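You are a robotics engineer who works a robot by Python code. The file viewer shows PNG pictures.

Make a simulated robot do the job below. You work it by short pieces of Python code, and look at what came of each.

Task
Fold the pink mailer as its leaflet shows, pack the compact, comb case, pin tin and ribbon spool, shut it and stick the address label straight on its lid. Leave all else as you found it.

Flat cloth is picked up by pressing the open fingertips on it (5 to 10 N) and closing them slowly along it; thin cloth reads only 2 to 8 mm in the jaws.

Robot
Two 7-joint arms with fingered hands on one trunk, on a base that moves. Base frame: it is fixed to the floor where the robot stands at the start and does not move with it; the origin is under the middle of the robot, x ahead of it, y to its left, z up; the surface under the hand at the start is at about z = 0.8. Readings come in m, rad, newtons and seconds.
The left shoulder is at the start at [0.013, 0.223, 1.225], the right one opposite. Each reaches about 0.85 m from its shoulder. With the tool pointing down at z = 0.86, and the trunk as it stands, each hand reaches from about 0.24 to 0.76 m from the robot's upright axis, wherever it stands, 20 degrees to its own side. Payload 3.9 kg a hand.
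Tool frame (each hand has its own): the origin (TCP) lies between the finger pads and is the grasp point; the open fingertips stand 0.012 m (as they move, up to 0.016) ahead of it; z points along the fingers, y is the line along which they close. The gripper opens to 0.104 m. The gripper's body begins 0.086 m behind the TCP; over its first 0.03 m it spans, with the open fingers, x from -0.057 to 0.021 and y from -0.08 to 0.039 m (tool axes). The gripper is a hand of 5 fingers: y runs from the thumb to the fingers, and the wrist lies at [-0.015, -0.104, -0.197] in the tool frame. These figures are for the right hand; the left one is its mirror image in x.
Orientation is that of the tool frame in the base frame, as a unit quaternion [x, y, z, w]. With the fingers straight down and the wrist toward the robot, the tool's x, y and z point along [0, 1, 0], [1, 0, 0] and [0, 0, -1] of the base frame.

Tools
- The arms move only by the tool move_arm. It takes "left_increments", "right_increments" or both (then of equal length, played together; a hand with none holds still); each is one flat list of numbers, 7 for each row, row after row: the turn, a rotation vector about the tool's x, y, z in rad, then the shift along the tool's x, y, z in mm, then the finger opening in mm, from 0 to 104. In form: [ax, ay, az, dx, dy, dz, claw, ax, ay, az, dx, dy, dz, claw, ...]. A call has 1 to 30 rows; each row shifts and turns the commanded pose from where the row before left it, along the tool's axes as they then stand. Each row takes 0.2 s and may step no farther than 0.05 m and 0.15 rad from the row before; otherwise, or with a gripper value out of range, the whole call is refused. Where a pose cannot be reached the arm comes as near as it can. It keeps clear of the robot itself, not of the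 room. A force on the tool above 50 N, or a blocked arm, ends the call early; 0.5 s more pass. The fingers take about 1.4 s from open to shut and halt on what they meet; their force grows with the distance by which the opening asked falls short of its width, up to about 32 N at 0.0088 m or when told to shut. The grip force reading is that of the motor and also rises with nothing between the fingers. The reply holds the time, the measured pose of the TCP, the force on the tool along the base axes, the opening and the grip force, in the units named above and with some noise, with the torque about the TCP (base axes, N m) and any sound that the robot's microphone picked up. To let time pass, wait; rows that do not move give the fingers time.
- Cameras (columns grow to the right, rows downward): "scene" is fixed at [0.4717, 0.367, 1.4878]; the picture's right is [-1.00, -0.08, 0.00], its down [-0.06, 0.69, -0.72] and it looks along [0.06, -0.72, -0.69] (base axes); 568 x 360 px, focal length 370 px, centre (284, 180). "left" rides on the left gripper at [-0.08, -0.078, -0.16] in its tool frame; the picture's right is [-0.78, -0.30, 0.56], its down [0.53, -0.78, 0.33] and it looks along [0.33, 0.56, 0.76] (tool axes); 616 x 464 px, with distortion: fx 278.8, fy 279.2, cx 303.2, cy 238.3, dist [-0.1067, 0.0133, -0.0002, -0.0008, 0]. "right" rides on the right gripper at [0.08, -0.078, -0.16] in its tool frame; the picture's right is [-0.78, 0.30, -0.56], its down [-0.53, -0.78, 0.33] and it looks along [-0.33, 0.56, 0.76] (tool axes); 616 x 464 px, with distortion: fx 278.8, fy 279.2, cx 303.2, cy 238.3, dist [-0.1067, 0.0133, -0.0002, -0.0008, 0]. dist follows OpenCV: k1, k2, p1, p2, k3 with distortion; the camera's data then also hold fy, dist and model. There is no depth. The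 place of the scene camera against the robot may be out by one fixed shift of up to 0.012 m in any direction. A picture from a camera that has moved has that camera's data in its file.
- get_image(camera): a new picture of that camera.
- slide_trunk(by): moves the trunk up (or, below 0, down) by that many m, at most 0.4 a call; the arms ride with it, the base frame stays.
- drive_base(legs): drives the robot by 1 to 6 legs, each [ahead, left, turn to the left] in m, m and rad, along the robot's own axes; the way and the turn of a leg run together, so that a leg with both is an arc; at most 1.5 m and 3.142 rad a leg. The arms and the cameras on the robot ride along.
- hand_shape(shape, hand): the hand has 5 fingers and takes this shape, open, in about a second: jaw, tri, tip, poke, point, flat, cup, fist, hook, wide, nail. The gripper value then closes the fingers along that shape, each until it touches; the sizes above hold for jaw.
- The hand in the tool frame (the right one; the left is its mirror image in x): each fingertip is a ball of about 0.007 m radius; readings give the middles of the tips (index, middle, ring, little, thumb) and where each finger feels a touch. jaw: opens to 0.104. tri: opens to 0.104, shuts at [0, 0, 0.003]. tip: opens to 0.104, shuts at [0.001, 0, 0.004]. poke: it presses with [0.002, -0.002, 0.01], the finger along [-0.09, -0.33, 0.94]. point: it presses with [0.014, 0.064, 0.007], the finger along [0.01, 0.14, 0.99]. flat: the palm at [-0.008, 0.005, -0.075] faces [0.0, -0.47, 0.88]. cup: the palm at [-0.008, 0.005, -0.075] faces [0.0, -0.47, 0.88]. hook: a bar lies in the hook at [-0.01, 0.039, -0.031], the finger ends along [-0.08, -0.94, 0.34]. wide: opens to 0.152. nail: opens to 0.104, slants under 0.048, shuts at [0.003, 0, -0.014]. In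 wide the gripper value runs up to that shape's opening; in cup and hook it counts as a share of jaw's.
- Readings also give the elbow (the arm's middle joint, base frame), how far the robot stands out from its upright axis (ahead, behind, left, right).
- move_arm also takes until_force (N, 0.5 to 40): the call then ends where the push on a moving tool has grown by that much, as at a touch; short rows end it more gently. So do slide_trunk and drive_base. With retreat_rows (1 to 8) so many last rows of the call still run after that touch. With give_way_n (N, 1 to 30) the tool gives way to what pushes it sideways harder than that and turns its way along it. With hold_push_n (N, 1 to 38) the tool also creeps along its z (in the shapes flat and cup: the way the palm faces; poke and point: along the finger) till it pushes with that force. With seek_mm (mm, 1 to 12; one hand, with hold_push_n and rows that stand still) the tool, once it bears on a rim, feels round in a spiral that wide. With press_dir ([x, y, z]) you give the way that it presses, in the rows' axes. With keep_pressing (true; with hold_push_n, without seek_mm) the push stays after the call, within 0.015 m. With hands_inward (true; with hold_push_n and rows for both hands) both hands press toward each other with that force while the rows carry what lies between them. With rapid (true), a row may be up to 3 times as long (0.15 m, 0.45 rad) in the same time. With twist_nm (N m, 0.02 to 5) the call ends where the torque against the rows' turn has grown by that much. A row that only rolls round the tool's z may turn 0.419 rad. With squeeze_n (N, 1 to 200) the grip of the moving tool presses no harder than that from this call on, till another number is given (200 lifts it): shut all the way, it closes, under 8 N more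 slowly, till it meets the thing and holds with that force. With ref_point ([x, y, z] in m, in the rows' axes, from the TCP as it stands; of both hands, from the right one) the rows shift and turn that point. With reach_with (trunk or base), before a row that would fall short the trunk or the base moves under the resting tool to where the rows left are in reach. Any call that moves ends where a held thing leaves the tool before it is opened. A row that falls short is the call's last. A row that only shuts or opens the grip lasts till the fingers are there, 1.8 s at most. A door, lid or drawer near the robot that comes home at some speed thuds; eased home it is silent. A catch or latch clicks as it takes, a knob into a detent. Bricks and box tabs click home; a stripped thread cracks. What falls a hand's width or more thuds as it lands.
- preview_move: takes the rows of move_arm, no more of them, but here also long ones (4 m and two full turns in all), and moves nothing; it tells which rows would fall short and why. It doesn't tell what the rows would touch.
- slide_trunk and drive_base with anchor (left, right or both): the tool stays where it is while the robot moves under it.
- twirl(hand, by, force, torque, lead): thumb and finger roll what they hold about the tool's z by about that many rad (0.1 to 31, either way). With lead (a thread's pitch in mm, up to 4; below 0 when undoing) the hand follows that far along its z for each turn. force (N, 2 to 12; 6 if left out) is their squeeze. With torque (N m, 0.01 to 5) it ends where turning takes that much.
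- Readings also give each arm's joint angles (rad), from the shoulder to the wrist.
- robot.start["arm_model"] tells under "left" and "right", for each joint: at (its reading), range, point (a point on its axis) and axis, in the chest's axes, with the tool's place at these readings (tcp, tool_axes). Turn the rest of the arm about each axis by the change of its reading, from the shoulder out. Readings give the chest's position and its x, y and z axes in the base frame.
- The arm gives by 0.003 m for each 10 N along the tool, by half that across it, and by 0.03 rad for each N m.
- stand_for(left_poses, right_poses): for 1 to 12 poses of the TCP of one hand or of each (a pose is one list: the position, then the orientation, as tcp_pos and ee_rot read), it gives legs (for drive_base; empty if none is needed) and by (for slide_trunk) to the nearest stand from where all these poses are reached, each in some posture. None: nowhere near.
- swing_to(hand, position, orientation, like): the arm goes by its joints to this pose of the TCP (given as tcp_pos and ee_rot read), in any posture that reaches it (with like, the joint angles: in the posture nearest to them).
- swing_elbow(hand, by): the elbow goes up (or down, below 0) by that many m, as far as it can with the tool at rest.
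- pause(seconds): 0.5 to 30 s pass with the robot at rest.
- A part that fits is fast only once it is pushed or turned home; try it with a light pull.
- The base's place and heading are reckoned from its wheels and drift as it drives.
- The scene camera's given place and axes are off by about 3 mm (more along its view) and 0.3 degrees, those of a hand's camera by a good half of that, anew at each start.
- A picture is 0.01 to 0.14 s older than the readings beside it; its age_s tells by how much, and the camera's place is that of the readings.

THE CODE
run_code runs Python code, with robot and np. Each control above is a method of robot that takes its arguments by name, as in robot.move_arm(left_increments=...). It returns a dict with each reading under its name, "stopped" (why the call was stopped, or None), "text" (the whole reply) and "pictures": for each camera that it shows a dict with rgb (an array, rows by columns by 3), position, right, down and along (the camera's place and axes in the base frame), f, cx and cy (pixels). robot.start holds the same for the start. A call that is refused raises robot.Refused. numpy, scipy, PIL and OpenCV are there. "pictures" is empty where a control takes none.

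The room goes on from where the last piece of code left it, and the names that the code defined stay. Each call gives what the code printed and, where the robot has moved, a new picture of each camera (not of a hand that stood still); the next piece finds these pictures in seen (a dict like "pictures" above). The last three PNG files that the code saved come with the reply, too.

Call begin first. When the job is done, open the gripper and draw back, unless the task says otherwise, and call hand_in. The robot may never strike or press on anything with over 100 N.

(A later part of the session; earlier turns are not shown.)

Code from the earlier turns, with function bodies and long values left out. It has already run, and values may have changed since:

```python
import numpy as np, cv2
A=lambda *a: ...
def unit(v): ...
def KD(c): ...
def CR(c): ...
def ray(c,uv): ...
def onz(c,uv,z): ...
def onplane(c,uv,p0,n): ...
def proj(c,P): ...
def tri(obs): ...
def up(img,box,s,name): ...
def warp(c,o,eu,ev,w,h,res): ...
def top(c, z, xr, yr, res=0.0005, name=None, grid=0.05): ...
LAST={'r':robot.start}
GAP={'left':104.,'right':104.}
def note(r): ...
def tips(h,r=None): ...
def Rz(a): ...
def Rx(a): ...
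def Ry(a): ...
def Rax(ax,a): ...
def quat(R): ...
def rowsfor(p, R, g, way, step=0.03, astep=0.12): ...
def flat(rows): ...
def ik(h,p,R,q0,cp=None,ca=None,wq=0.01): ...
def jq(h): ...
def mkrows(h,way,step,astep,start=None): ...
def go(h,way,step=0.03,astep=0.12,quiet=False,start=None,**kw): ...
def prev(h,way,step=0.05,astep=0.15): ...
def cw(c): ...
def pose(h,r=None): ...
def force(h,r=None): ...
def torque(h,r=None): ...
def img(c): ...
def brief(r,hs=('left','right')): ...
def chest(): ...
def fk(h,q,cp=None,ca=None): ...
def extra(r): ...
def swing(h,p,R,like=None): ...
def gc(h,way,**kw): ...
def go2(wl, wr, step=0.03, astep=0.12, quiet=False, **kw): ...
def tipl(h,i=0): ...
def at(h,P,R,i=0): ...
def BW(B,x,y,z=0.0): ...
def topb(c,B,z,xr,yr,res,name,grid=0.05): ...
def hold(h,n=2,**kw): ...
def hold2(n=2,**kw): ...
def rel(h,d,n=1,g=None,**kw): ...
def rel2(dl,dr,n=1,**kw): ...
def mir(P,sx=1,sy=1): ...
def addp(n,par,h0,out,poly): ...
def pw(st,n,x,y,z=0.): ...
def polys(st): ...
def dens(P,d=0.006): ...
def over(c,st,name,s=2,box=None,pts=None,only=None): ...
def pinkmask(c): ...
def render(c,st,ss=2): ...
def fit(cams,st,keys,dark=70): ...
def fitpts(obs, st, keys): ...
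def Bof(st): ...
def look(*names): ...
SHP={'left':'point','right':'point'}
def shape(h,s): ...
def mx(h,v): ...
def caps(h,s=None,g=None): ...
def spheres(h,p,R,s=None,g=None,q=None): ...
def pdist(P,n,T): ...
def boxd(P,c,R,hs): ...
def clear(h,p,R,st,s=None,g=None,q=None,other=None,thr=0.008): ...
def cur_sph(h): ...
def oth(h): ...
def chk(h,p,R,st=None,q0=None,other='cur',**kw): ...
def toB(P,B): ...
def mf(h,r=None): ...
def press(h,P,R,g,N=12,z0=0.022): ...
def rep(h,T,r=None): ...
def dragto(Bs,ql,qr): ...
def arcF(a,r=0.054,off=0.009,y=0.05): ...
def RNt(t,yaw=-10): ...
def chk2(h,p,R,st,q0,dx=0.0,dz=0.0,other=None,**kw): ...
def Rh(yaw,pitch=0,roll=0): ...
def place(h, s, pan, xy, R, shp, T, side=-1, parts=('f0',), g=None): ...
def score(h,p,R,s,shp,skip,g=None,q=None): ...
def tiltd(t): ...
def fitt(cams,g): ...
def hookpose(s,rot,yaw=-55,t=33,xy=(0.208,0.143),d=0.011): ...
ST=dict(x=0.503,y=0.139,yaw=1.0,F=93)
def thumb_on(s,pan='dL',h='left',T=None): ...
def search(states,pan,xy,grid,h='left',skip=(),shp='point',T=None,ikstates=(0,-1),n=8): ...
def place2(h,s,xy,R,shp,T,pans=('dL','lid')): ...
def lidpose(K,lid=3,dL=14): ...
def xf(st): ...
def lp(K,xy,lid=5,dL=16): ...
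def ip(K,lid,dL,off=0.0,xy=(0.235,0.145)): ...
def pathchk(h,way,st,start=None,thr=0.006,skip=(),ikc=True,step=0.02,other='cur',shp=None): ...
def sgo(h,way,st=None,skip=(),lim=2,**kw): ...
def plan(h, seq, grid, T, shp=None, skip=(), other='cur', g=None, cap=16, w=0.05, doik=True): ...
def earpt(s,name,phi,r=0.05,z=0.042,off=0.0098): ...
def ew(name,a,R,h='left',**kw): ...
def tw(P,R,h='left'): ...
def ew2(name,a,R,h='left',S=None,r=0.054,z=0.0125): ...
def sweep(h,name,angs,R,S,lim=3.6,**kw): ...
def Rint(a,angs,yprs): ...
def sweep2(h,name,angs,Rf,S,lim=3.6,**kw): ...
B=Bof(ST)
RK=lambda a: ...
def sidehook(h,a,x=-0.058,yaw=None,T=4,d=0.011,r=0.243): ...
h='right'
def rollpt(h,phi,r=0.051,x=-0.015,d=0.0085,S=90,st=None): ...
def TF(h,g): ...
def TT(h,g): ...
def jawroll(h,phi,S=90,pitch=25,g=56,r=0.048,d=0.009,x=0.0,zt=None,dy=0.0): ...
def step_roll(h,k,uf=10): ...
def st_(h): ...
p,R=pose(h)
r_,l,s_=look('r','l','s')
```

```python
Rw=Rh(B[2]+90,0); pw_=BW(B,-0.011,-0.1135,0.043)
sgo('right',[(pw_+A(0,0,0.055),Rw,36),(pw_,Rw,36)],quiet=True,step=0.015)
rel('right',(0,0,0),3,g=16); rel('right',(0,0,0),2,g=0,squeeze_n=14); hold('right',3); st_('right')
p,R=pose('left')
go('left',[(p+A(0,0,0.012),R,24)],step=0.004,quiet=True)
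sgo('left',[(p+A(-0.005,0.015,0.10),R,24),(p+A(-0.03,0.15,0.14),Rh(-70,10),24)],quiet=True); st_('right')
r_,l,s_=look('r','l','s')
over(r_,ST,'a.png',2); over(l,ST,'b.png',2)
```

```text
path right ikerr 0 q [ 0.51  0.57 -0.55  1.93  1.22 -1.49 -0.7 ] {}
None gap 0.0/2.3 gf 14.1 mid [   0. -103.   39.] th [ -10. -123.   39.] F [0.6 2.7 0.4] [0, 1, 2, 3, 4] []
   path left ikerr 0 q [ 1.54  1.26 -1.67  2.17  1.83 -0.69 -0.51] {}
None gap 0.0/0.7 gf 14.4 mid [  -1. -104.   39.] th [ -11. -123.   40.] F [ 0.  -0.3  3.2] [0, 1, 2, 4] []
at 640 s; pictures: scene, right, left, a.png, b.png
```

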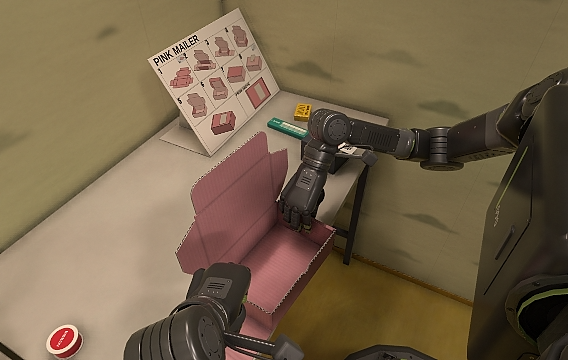

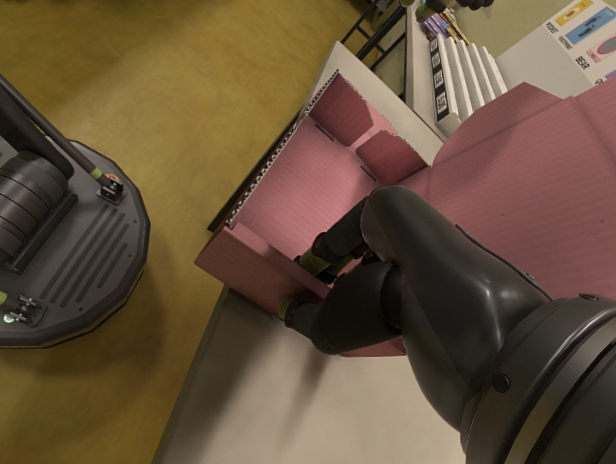

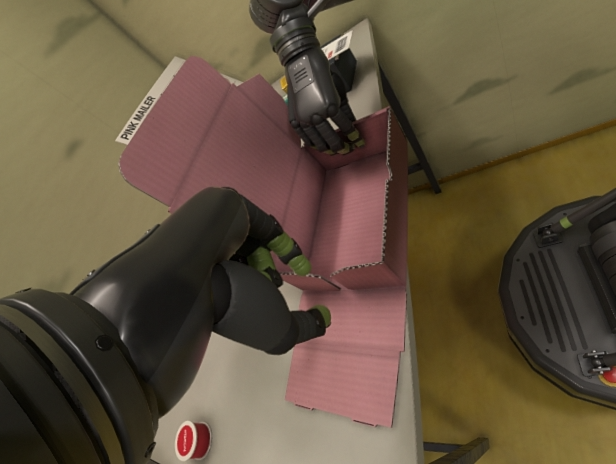

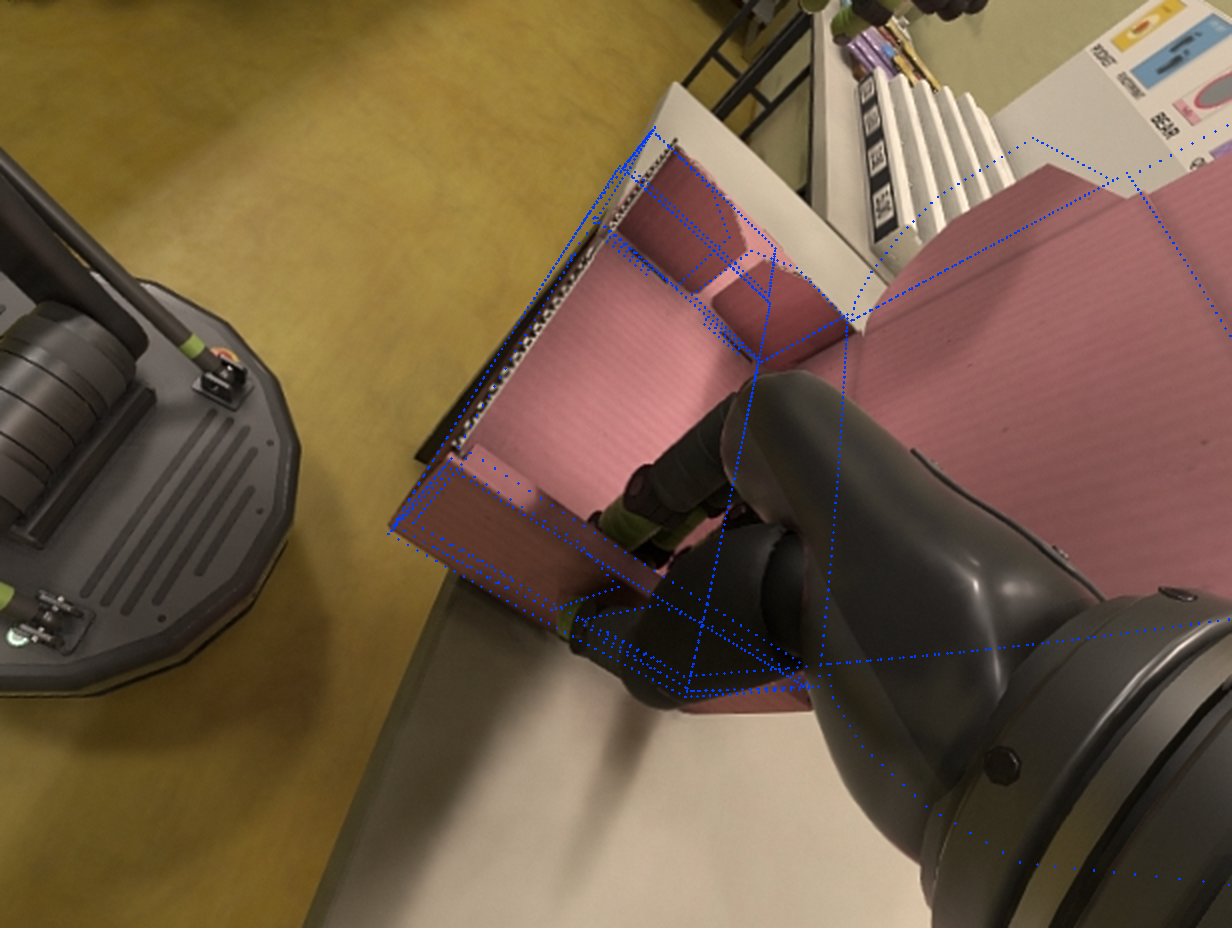

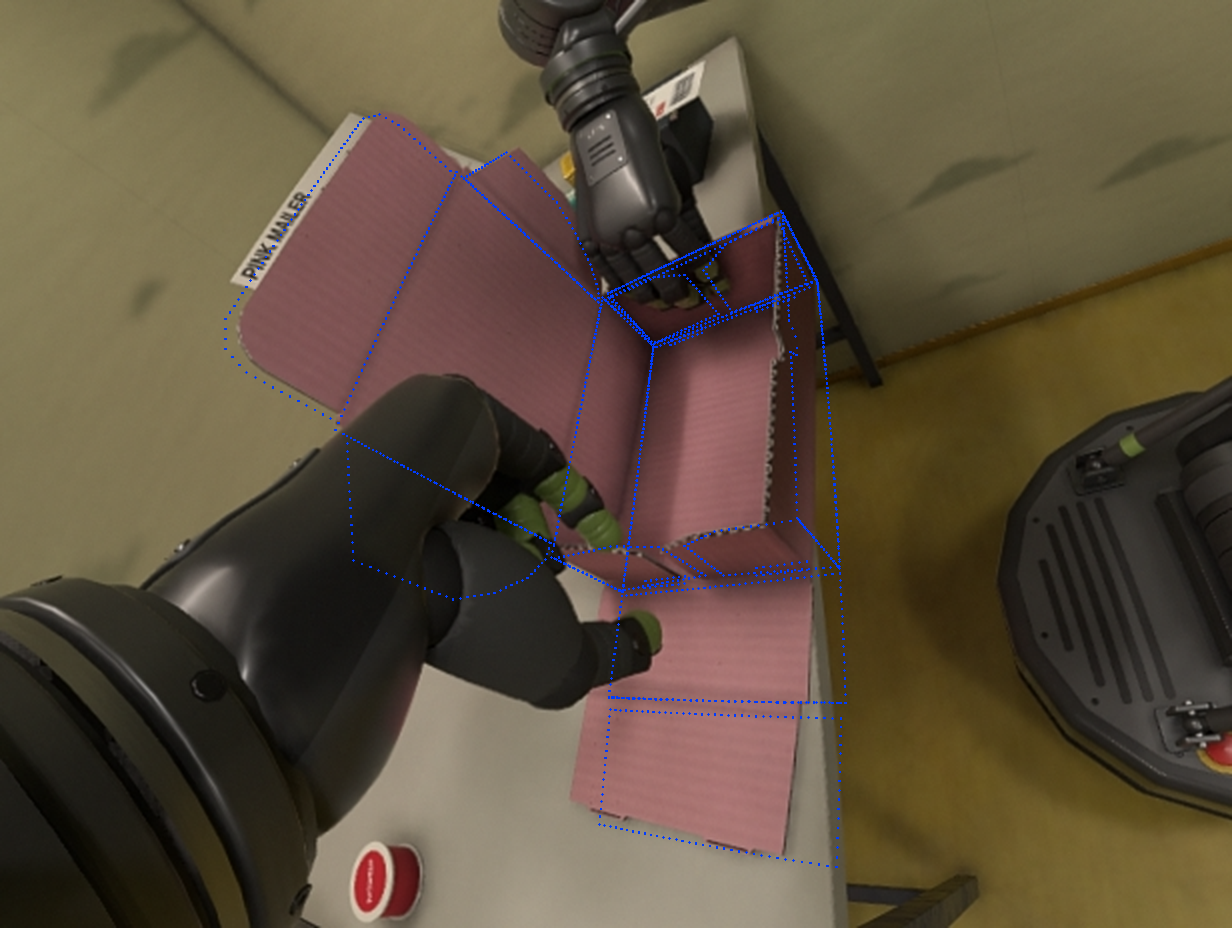

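```python
s=dict(ST,yaw=-8.5,x=0.519,K=88); s=fit([r_,l,s_],s,['x','y','yaw','K']); print(s)
ST=s; B=Bof(ST)
def carry(h,tgt,n=None,dz=0.0,**kw):
    global ST,B
    p,R=pose(h); W=[]; c0=A(ST['x'],ST['y'],0); c1=A(tgt[0],tgt[1],0); da=tgt[2]-ST['yaw']
    n=n or max(2,int(max(abs(da)/2.5,np.linalg.norm(c1-c0)/0.012))+1)
    for i in range(1,n+1):
        Q=Rz(da*i/n); W.append((c0+(c1-c0)*i/n+Q@(p-c0)+A(0,0,dz),Q@R,GAP[h],1))
    q=jq(h)
    for w in W[::3]+[W[-1]]:
        q,e,ea=ik(h,w[0],w[1],q)
        if e>0.003: raise Exception('reach')
    r=go(h,W,quiet=True,**kw); ST.update(x=tgt[0],y=tgt[1],yaw=tgt[2]); B=Bof(ST); st_(h)
carry('right',(0.508,0.136,5.0),dz=0.001)
r_,l,s_=look('r','l','s')
s=fit([r_,l,s_],ST,['x','y','yaw','K']); print(s)
over(r_,s,'a.png',2); over(l,s,'b.png',2)
```

```text
{'x': 0.5188, 'y': 0.1351, 'yaw': -7.6651, 'F': 89, 'K': 88.0347, 'lid': 0, 'dL': 11, 'eFL': 92, 'eKL': 92, 'eFR': 91, 'eKR': 91, 'SR': 90, 'TR': 90, 'IR': 90}
None gap 0.0/2.0 gf 14.6 mid [  -3. -102.   41.] th [ -12. -121.   40.] F [-0.7 -0.8  1.7] [0, 1, 2, 4] []
{'x': 0.5182, 'y': 0.1362, 'yaw': -1.7849, 'F': 89, 'K': 87.6846, 'lid': 0, 'dL': 11, 'eFL': 92, 'eKL': 92, 'eFR': 91, 'eKR': 91, 'SR': 90, 'TR': 90, 'IR': 90}
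at 641 s; pictures: scene, right, a.png, b.png
```

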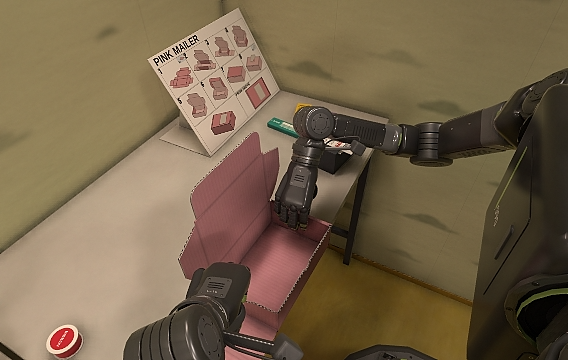

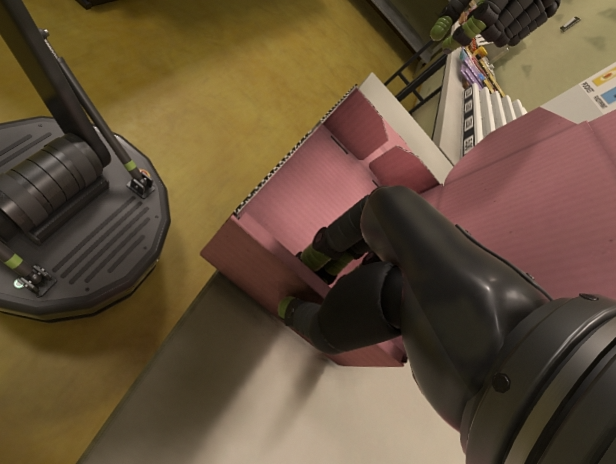

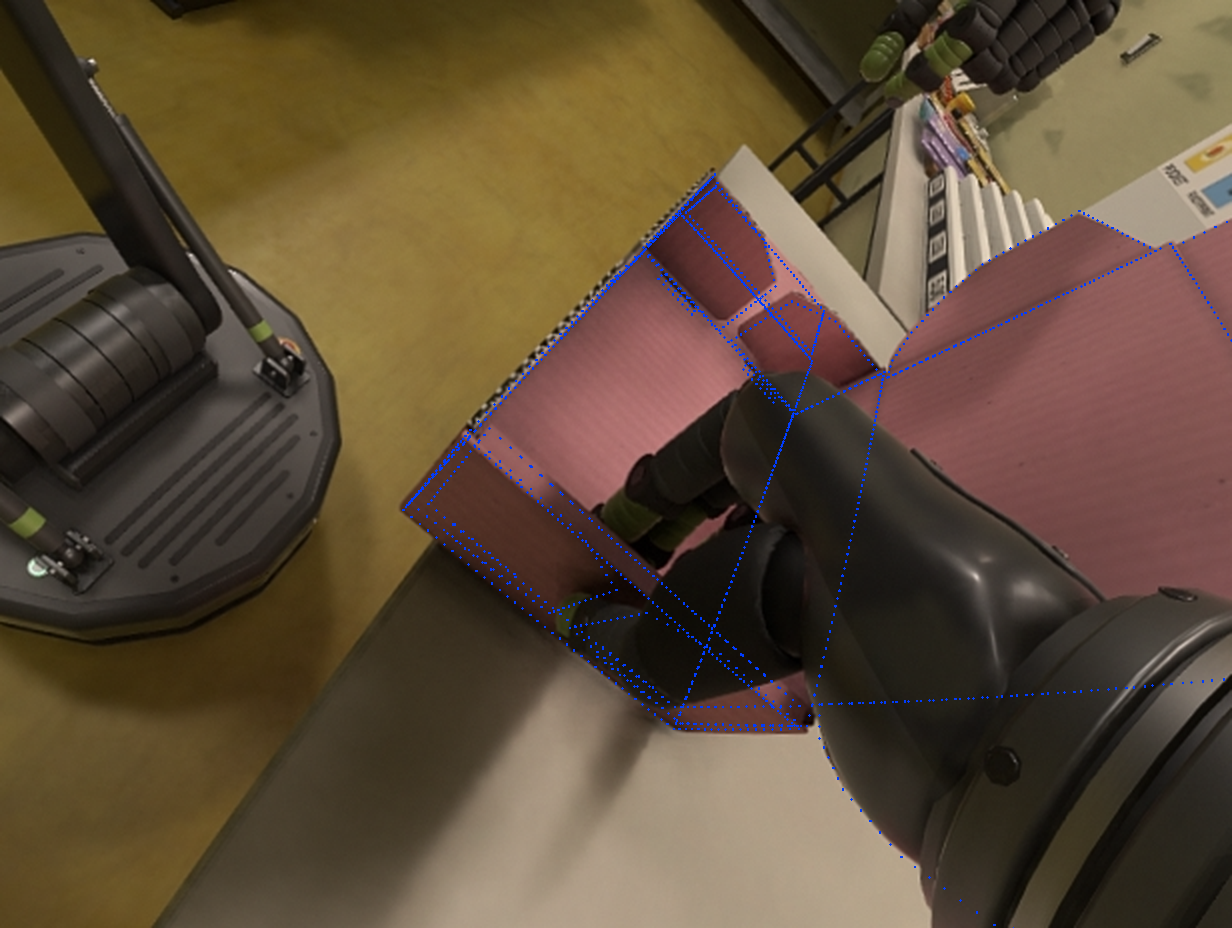

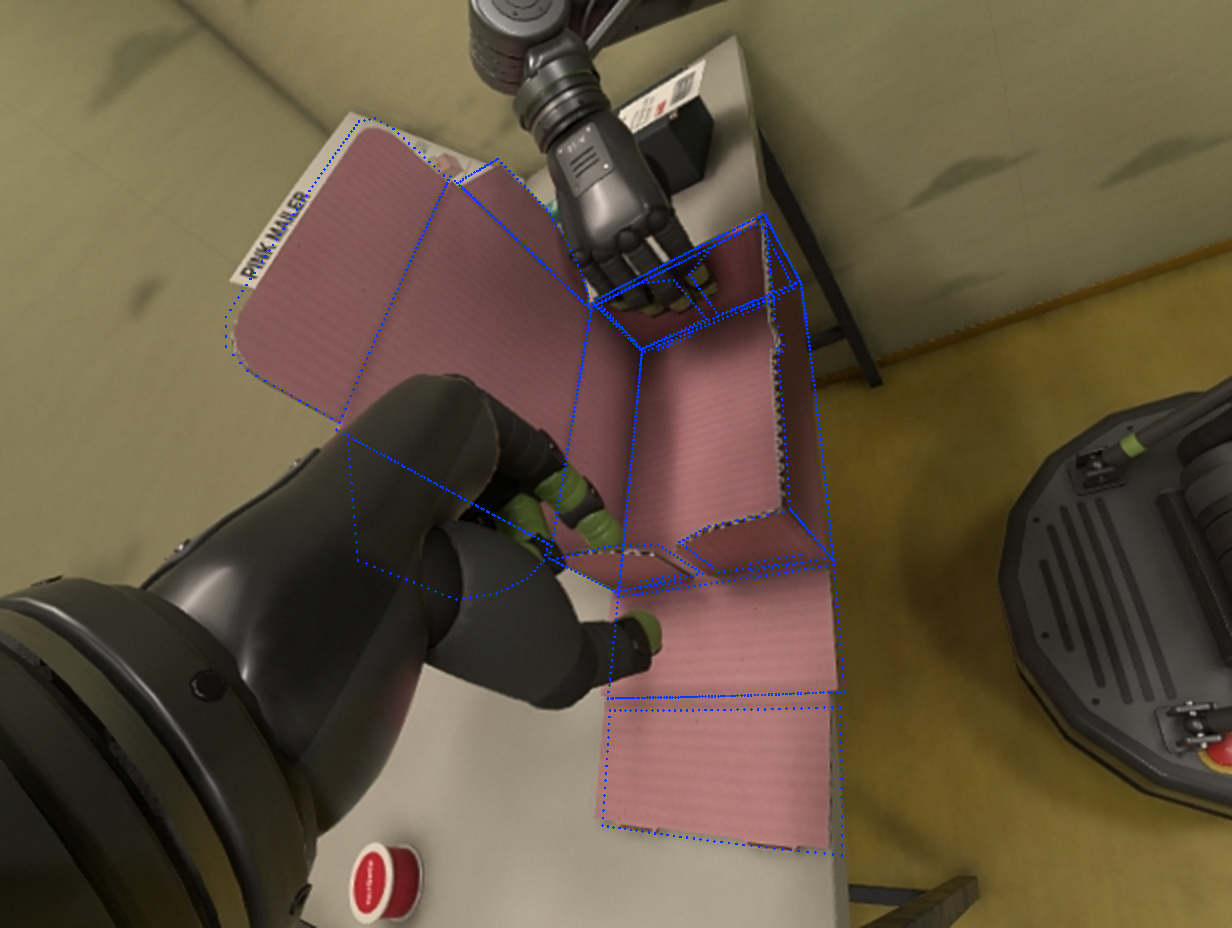

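```python
ST=dict(s,yaw=-2.3,x=0.519); B=Bof(ST)
carry('right',(0.508,0.136,5.0),dz=0.0)
r_,l,s_=look('r','l','s')
s=fit([r_,l,s_],ST,['x','y','yaw','K']); print(s)
over(r_,s,'a.png',2); over(l,s,'b.png',2)
```

```text
None gap 0.0/1.7 gf 13.7 mid [  -0. -104.   40.] th [  -7. -124.   39.] F [0.9 0.6 1.2] [0, 1, 4] []
{'x': 0.5118, 'y': 0.1359, 'yaw': 3.5041, 'F': 89, 'K': 87.6843, 'lid': 0, 'dL': 11, 'eFL': 92, 'eKL': 92, 'eFR': 91, 'eKR': 91, 'SR': 90, 'TR': 90, 'IR': 90}
at 642 s; pictures: scene, right, a.png, b.png
```

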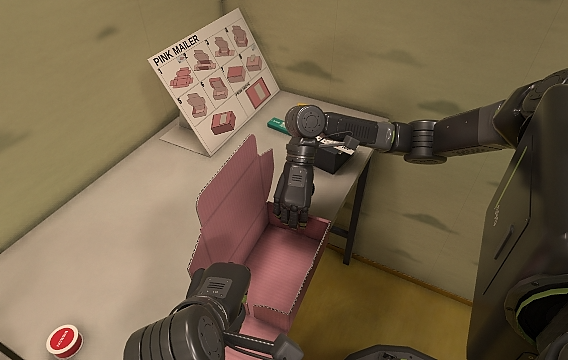

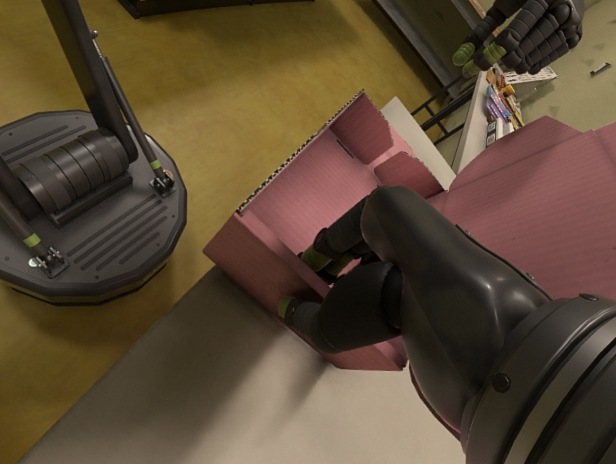

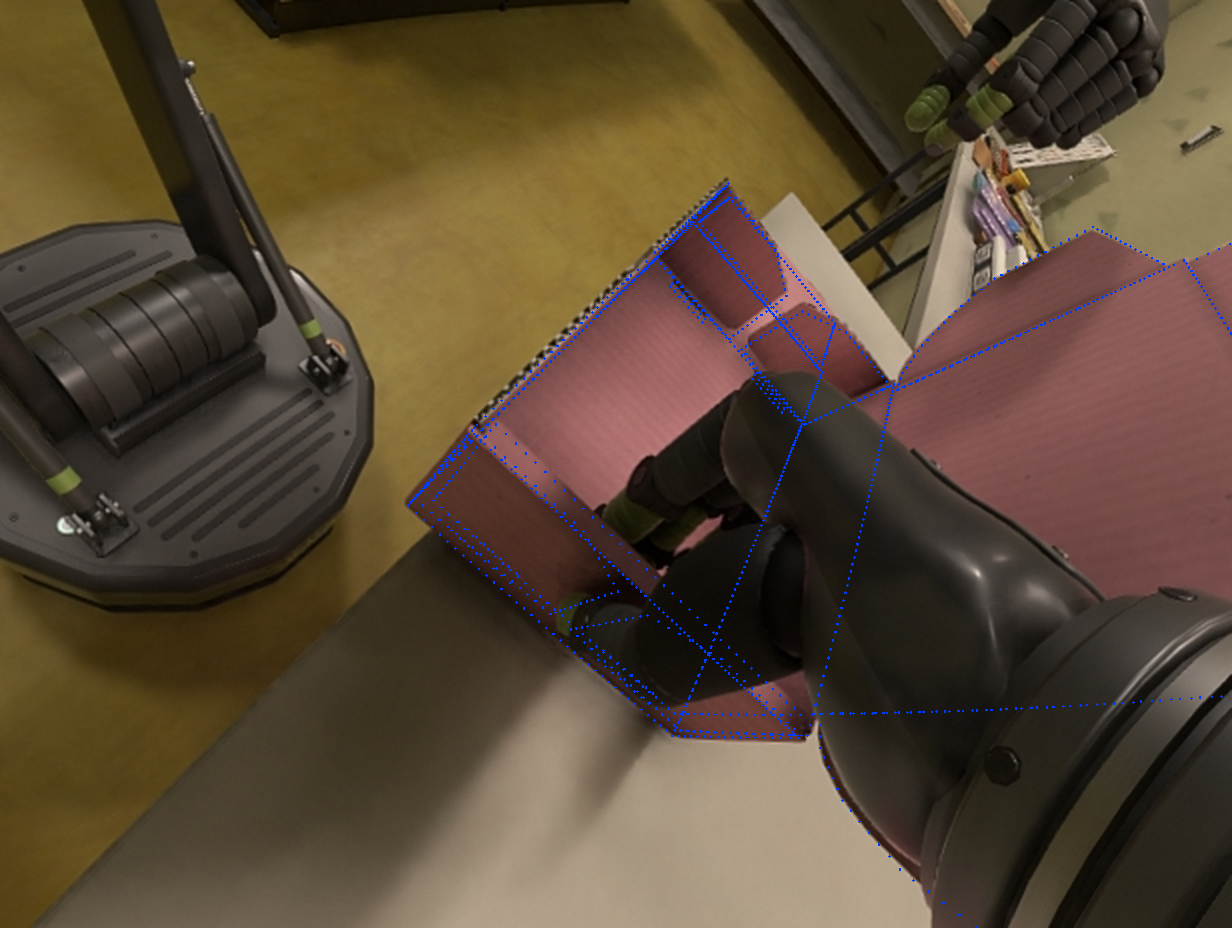

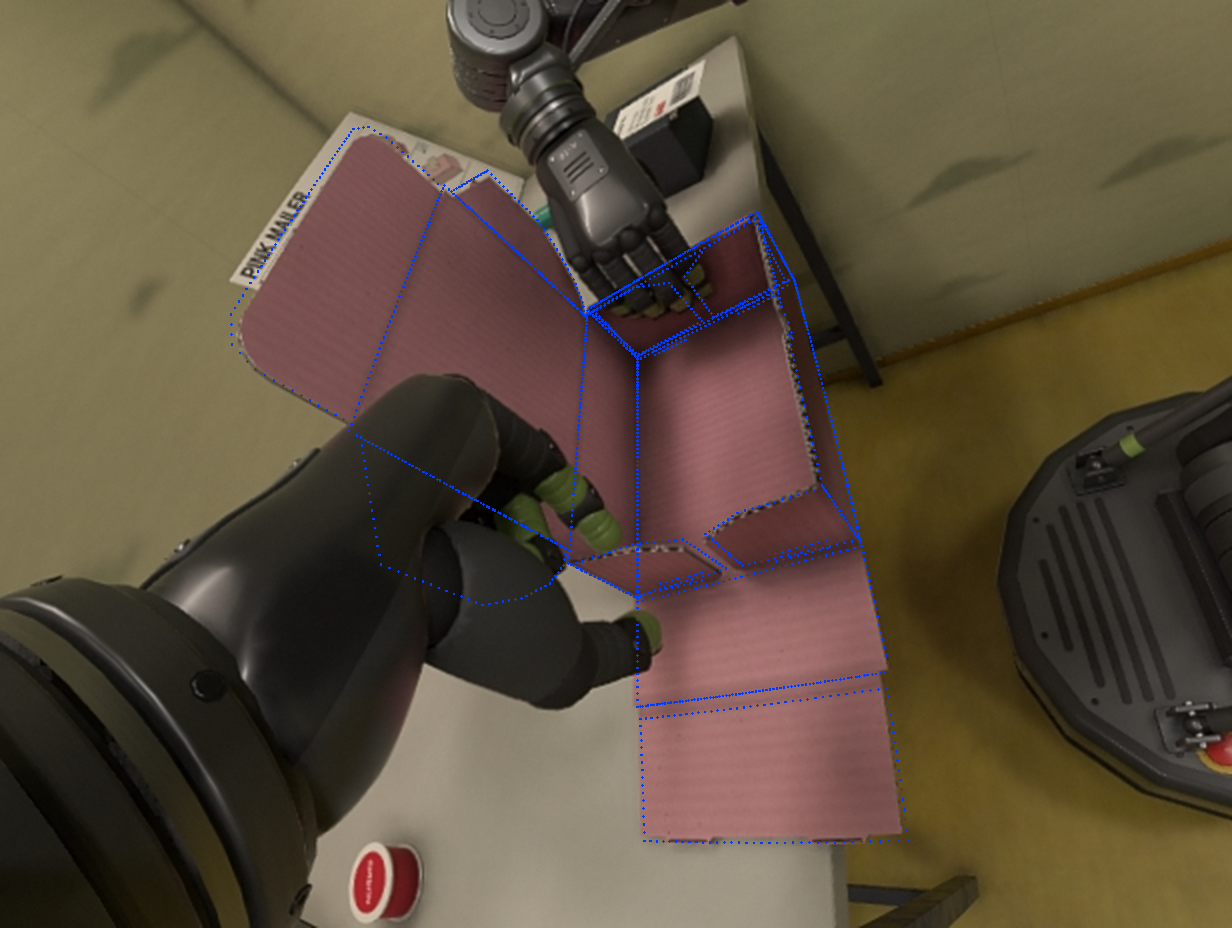

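```python
ST=dict(s); B=Bof(ST)
carry('right',(0.508,0.136,4.4),dz=-0.0005)
rel('right',(0,0,0),3,g=16,squeeze_n=200); rel('right',(0,0,0),2,g=36); st_('right')
p,R=pose('right'); go('right',[(p+A(-0.004,0,0.07),R,36)],quiet=True)
go('right',[(BW(B,-0.02,-0.07,0.125),Rh(66,0),36)],quiet=True)
shape('right','tip'); SHP['right']='tip'
r_,l,s_=look('r','l','s')
s=fit([r_,l,s_],ST,['x','y','yaw','K']); print(s)
over(r_,s,'a.png',2); over(l,s,'b.png',2)
```

```text
None gap 0.0/1.7 gf 14.3 mid [  -2. -103.   40.] th [  -8. -123.   39.] F [ 1.2 -1.   1.3] [0, 1, 4] []
None gap 36.0/36.2 gf 0.0 mid [ -7. -83.  40.] th [  -7. -136.   41.] F [ 0.1 -0.1  0.1] [] []
right tip tips [[-0.0003, 0.0549, 0.0032], [-0.0088, -0.0041, -0.044], [-0.0248, -0.007, -0.0521], [-0.0362, -0.0076, -0.0585], [0.0009, -0.0591, 0.0019]]
{'x': 0.5036, 'y': 0.1346, 'yaw': 6.9168, 'F': 89, 'K': 87.7986, 'lid': 0, 'dL': 11, 'eFL': 92, 'eKL': 92, 'eFR': 91, 'eKR': 91, 'SR': 90, 'TR': 90, 'IR': 90}
at 650 s; pictures: scene, right, a.png, b.png
```

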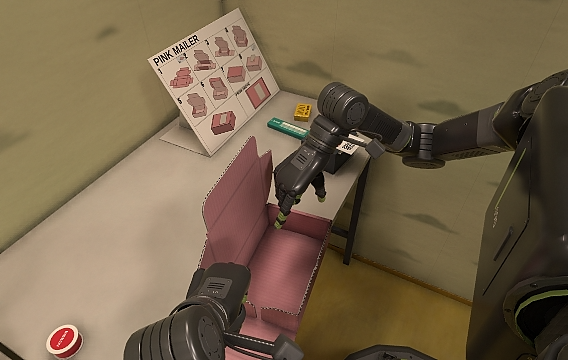

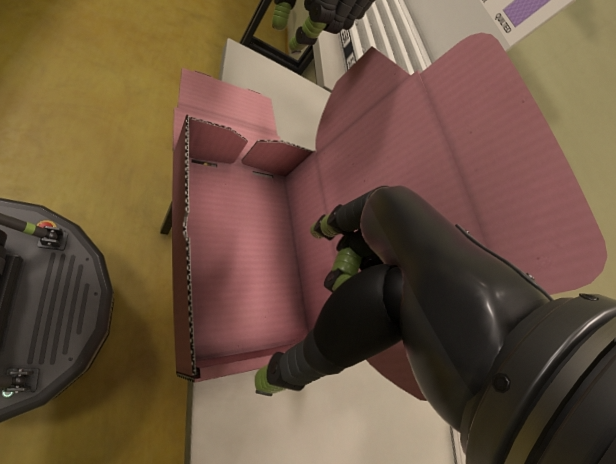

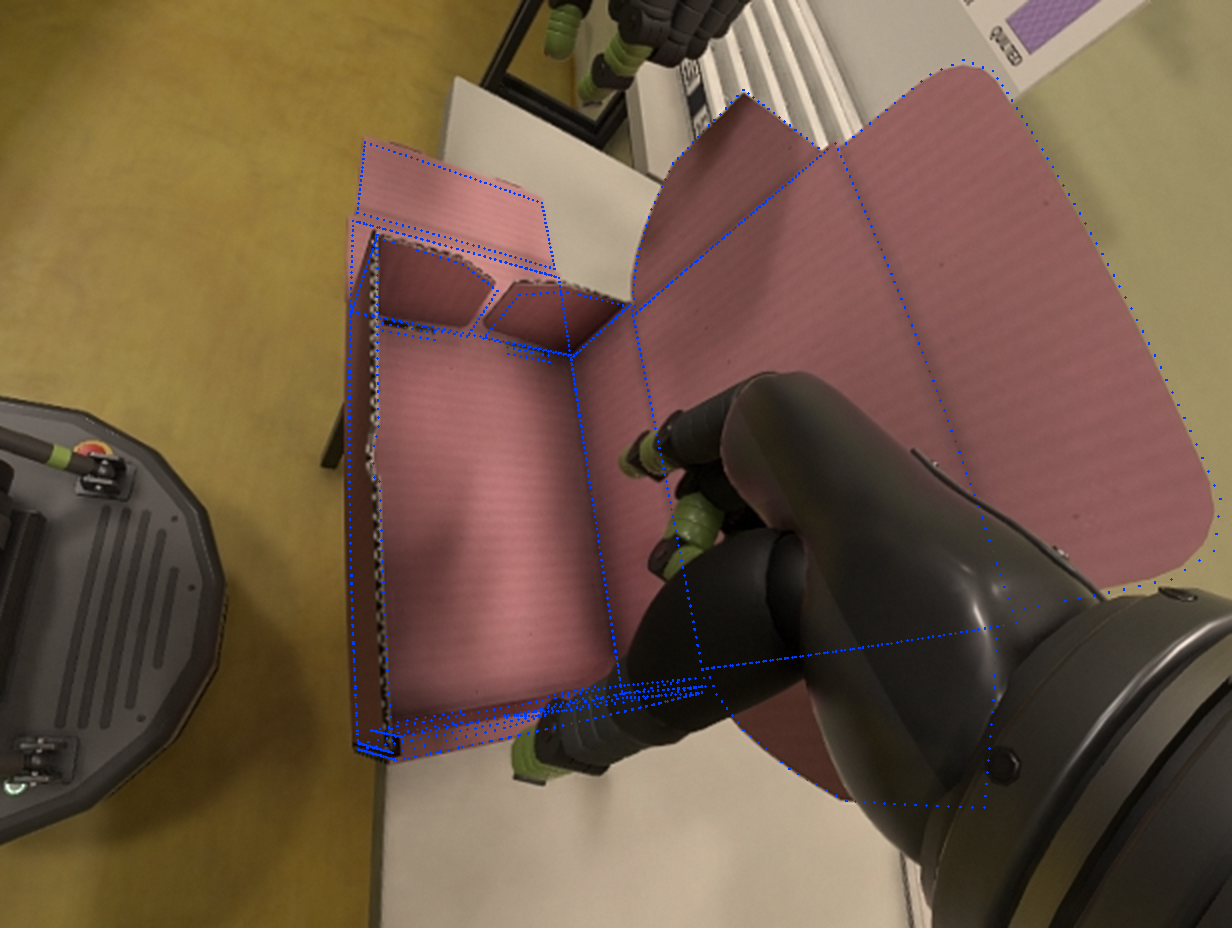

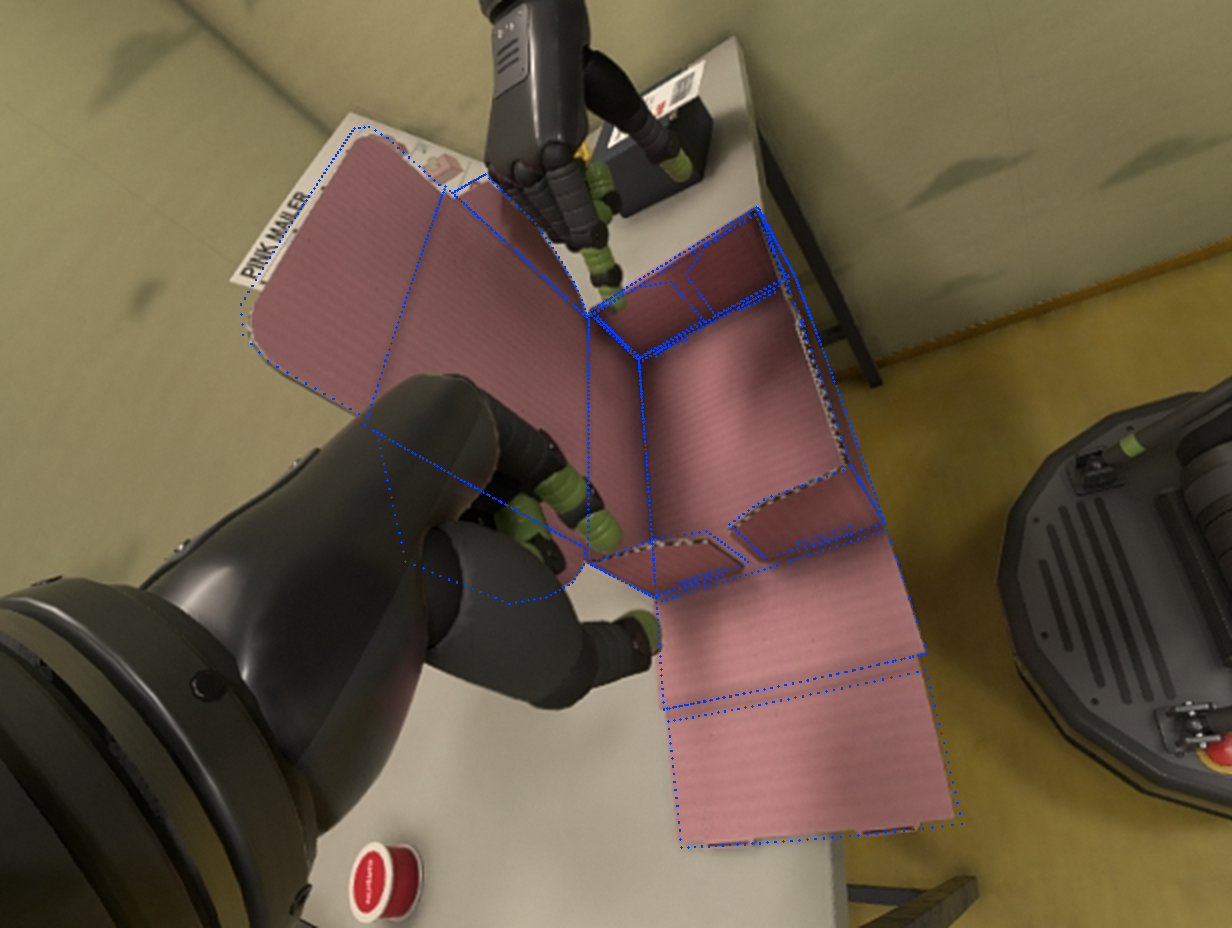

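```python
ST=dict(s); B=Bof(ST)
Rr=Rh(B[2]+60,0); P=BW(B,-0.005,-0.025,0.013)
sgo('right',[(BW(B,-0.01,-0.03,0.11),Rr,24),(P+A(0,0,0.022),Rr,24)],quiet=True)
press('right',P,Rr,24,26)
# plan lid push with left 'tip' closed
h='left'
TL_=A(0,0.019,0.004)
def lidpt(s,a,r=0.11,y=0.09,d=0.0095):
    s=dict(s); s['lid']=a; return s,pw(s,'lid',0.1435+r,y,d)
seq=[lidpt(ST,0,d=0.025)]+[lidpt(ST,a) for a in (0,-10,-20,-30)]
grid=[(y,p_,0) for y in range(-60,21,10) for p_ in range(10,71,10)]
Wl=plan('left',seq,grid,TL_,shp='tip',skip=('f0-lid',),g=24)
```

```text
path right ikerr 0 q [ 0.53  0.41 -0.71  1.97  0.85 -1.38 -0.24] {}
t=658.0 stop=None
  r p=[0.5001 0.1083 0.8137] F=[-2.4 -3.6 27.8] T=[-0.48  0.31  0.02] gap=23.4 gf=0.1 el=[ 0.29 -0.21  0.91]
    [[0.0036, 0.0147, 0.011], None, None, None, [0.004, -0.0218, 0.0111]]
0 (0, 50, 0) [0.533 0.231 0.97 ] [ 0.7  0.7 -1.3  2.4 -0.7 -1.5  1.3] {}
1 (0, 50, 0) [0.549 0.233 0.969] [ 0.7  0.7 -1.3  2.3 -0.7 -1.5  1.4] {'f0-lid': 2, 'f0-dL': 10}
2 (0, 40, 0) [0.566 0.235 0.971] [ 0.8  0.6 -1.2  2.3 -0.4 -1.5  1.3] {'f0-lid': 2, 'f0-dL': 10}
3 (0, 30, 0) [0.583 0.237 0.97 ] [ 0.8  0.6 -1.1  2.3 -0.1 -1.6  1.2] {'f0-lid': 2, 'f0-dL': 10}
4 (0, 30, 0) [0.601 0.239 0.963] [ 0.8  0.6 -1.1  2.2 -0.1 -1.5  1.2] {'f0-lid': 2, 'f0-dL': 10}
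at 658 s; pictures: scene, right
```

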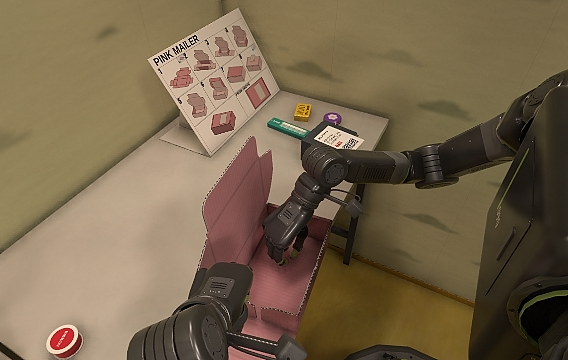

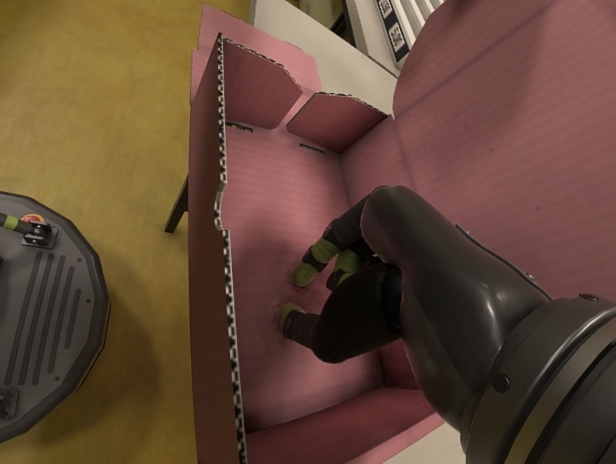

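```python
Rl=Rh(-15,30)
seq=[lidpt(ST,0,d=0.03)]+[lidpt(ST,a) for a in (0,-8,-16,-24)]
Wl=[(P_-Rl@TL_,Rl,24) for s_,P_ in seq]
q=jq('left')
for (s_,P_),w in zip(seq,Wl): q=chk('left',w[0],w[1],s_,q0=q,g=24)
sgo('left',[(Wl[0][0]+A(-0.03,0.02,0),Rl,24),Wl[0]],quiet=True)
for w in Wl[1:]:
    go('left',[w],step=0.008,quiet=True); rep('left',TL_)
r_=img('right'); over(r_,seq[-1][0],'a.png',2)
go('left',[Wl[0]],step=0.008,quiet=True)
r_,s_=look('r','s'); s=fit([r_,s_],dict(ST,lid=-5),['K','lid','dL']); print(s); over(r_,s,'b.png',2)
```

```text
p [0.526 0.235 0.976] ik 0.0mm 0.0deg [ 0.88  0.84 -1.19  2.48  0.04 -1.35  1.2 ] el [0.3  0.59 1.03] {}
  p [0.546 0.237 0.975] ik 0.0mm 0.0deg [ 0.9   0.84 -1.18  2.41  0.07 -1.29  1.19] el [0.31 0.59 1.04] {'f0-lid': 2}
  p [0.562 0.239 0.975] ik 0.0mm 0.0deg [ 0.92  0.84 -1.17  2.36  0.1  -1.25  1.18] el [0.31 0.59 1.04] {'f0-lid': 2}
  p [0.577 0.241 0.972] ik 0.0mm 0.0deg [ 0.93  0.83 -1.17  2.31  0.11 -1.21  1.17] el [0.31 0.59 1.04] {'f0-lid': 2}
  p [0.591 0.243 0.968] ik 0.0mm 0.0deg [ 0.93  0.83 -1.17  2.26  0.12 -1.16  1.16] el [0.31 0.59 1.04] {'f0-lid': 2}
   path left ikerr 31 q [ 0.09 -0.07 -0.25  2.48 -0.   -1.38 -0.06] {}
Traceback (most recent call last):
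  File "code110", line 6, in <module>
    sgo('left',[(Wl[0][0]+A(-0.03,0.02,0),Rl,24),Wl[0]],quiet=True)
    ~~~^^^^^^^^^^^^^^^^^^^^^^^^^^^^^^^^^^^^^^^^^^^^^^^^^^^^^^^^^^^^
Exception: path not clear
at 658 s; pictures: none, as the robot has not moved
```

```python
Rl=Rh(-40,35)
seq=[lidpt(ST,0,d=0.028,y=0.07)]+[lidpt(ST,a,y=0.07) for a in (0,-8,-16,-24)]
Wl=[(P_-Rl@TL_,Rl,24) for s_,P_ in seq]
q=jq('left')
for (s_,P_),w in zip(seq,Wl): q=chk('left',w[0],w[1],s_,q0=q,g=24)
sgo('left',[Wl[0]],quiet=True)
for w in Wl[1:]:
    go('left',[w],step=0.008,quiet=True); rep('left',TL_)
r_=img('right'); over(r_,seq[-1][0],'a.png',2)
go('left',[Wl[0]],step=0.008,quiet=True)
r_,s_=look('r','s'); s=fit([r_,s_],dict(ST,lid=-5),['K','lid','dL']); print(s); over(r_,s,'b.png',2)
```

```text
p [0.534 0.222 0.974] ik 0.0mm 0.0deg [ 0.54  0.92 -0.77  2.33  0.47 -0.69  0.59] el [0.24 0.61 1.  ] {'curl-lid': 8, 'curl-tuck': 7}
  p [0.553 0.224 0.974] ik 0.0mm 0.0deg [ 0.59  0.91 -0.79  2.27  0.52 -0.67  0.56] el [0.25 0.61 1.01] {'f0-lid': 2, 'curl-lid': -2, 'curl-tuck': -7, 'curl-dL': -2}
  p [0.568 0.226 0.973] ik 0.0mm 0.0deg [ 0.63  0.9  -0.81  2.22  0.56 -0.64  0.53] el [0.25 0.61 1.01] {'f0-lid': 2, 'curl-lid': 2, 'curl-tuck': 0, 'curl-dL': 1}
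  p [0.583 0.228 0.971] ik 0.0mm 0.0deg [ 0.66  0.89 -0.83  2.16  0.59 -0.62  0.5 ] el [0.26 0.6  1.01] {'f0-lid': 2, 'curl-lid': 7, 'curl-tuck': 5, 'curl-dL': 3}
  p [0.598 0.23  0.966] ik 0.0mm 0.0deg [ 0.69  0.88 -0.85  2.1   0.63 -0.59  0.46] el [0.27 0.6  1.01] {'f0-lid': 2, 'curl-dL': 6}
   path left ikerr 0 q [ 0.88  1.05 -1.17  2.33  0.26 -0.61  0.96] {}
[ 72.   68.  179.2] F [ 0.3 -0.5  0.4] [(2, [0.0361, 0.0287, -0.0317])]
[ 85.8  70.7 179.5] F [-1.5  0.2  0.5] [(2, [0.0338, 0.0294, -0.0303])]
[102.9  68.7 176.9] F [-1.   0.2  1.7] [(0, [0.0054, 0.0192, 0.011])]
[117.4  70.9 171.8] F [-1.7  0.5  1.6] [(0, [0.0049, 0.02, 0.0114])]
{'x': 0.5036, 'y': 0.1346, 'yaw': 6.9168, 'F': 89, 'K': 83.4022, 'lid': -1.3504, 'dL': 10.8919, 'eFL': 92, 'eKL': 92, 'eFR': 91, 'eKR': 91, 'SR': 90, 'TR': 90, 'IR': 90}
at 667 s; pictures: scene, left, a.png, b.png
```

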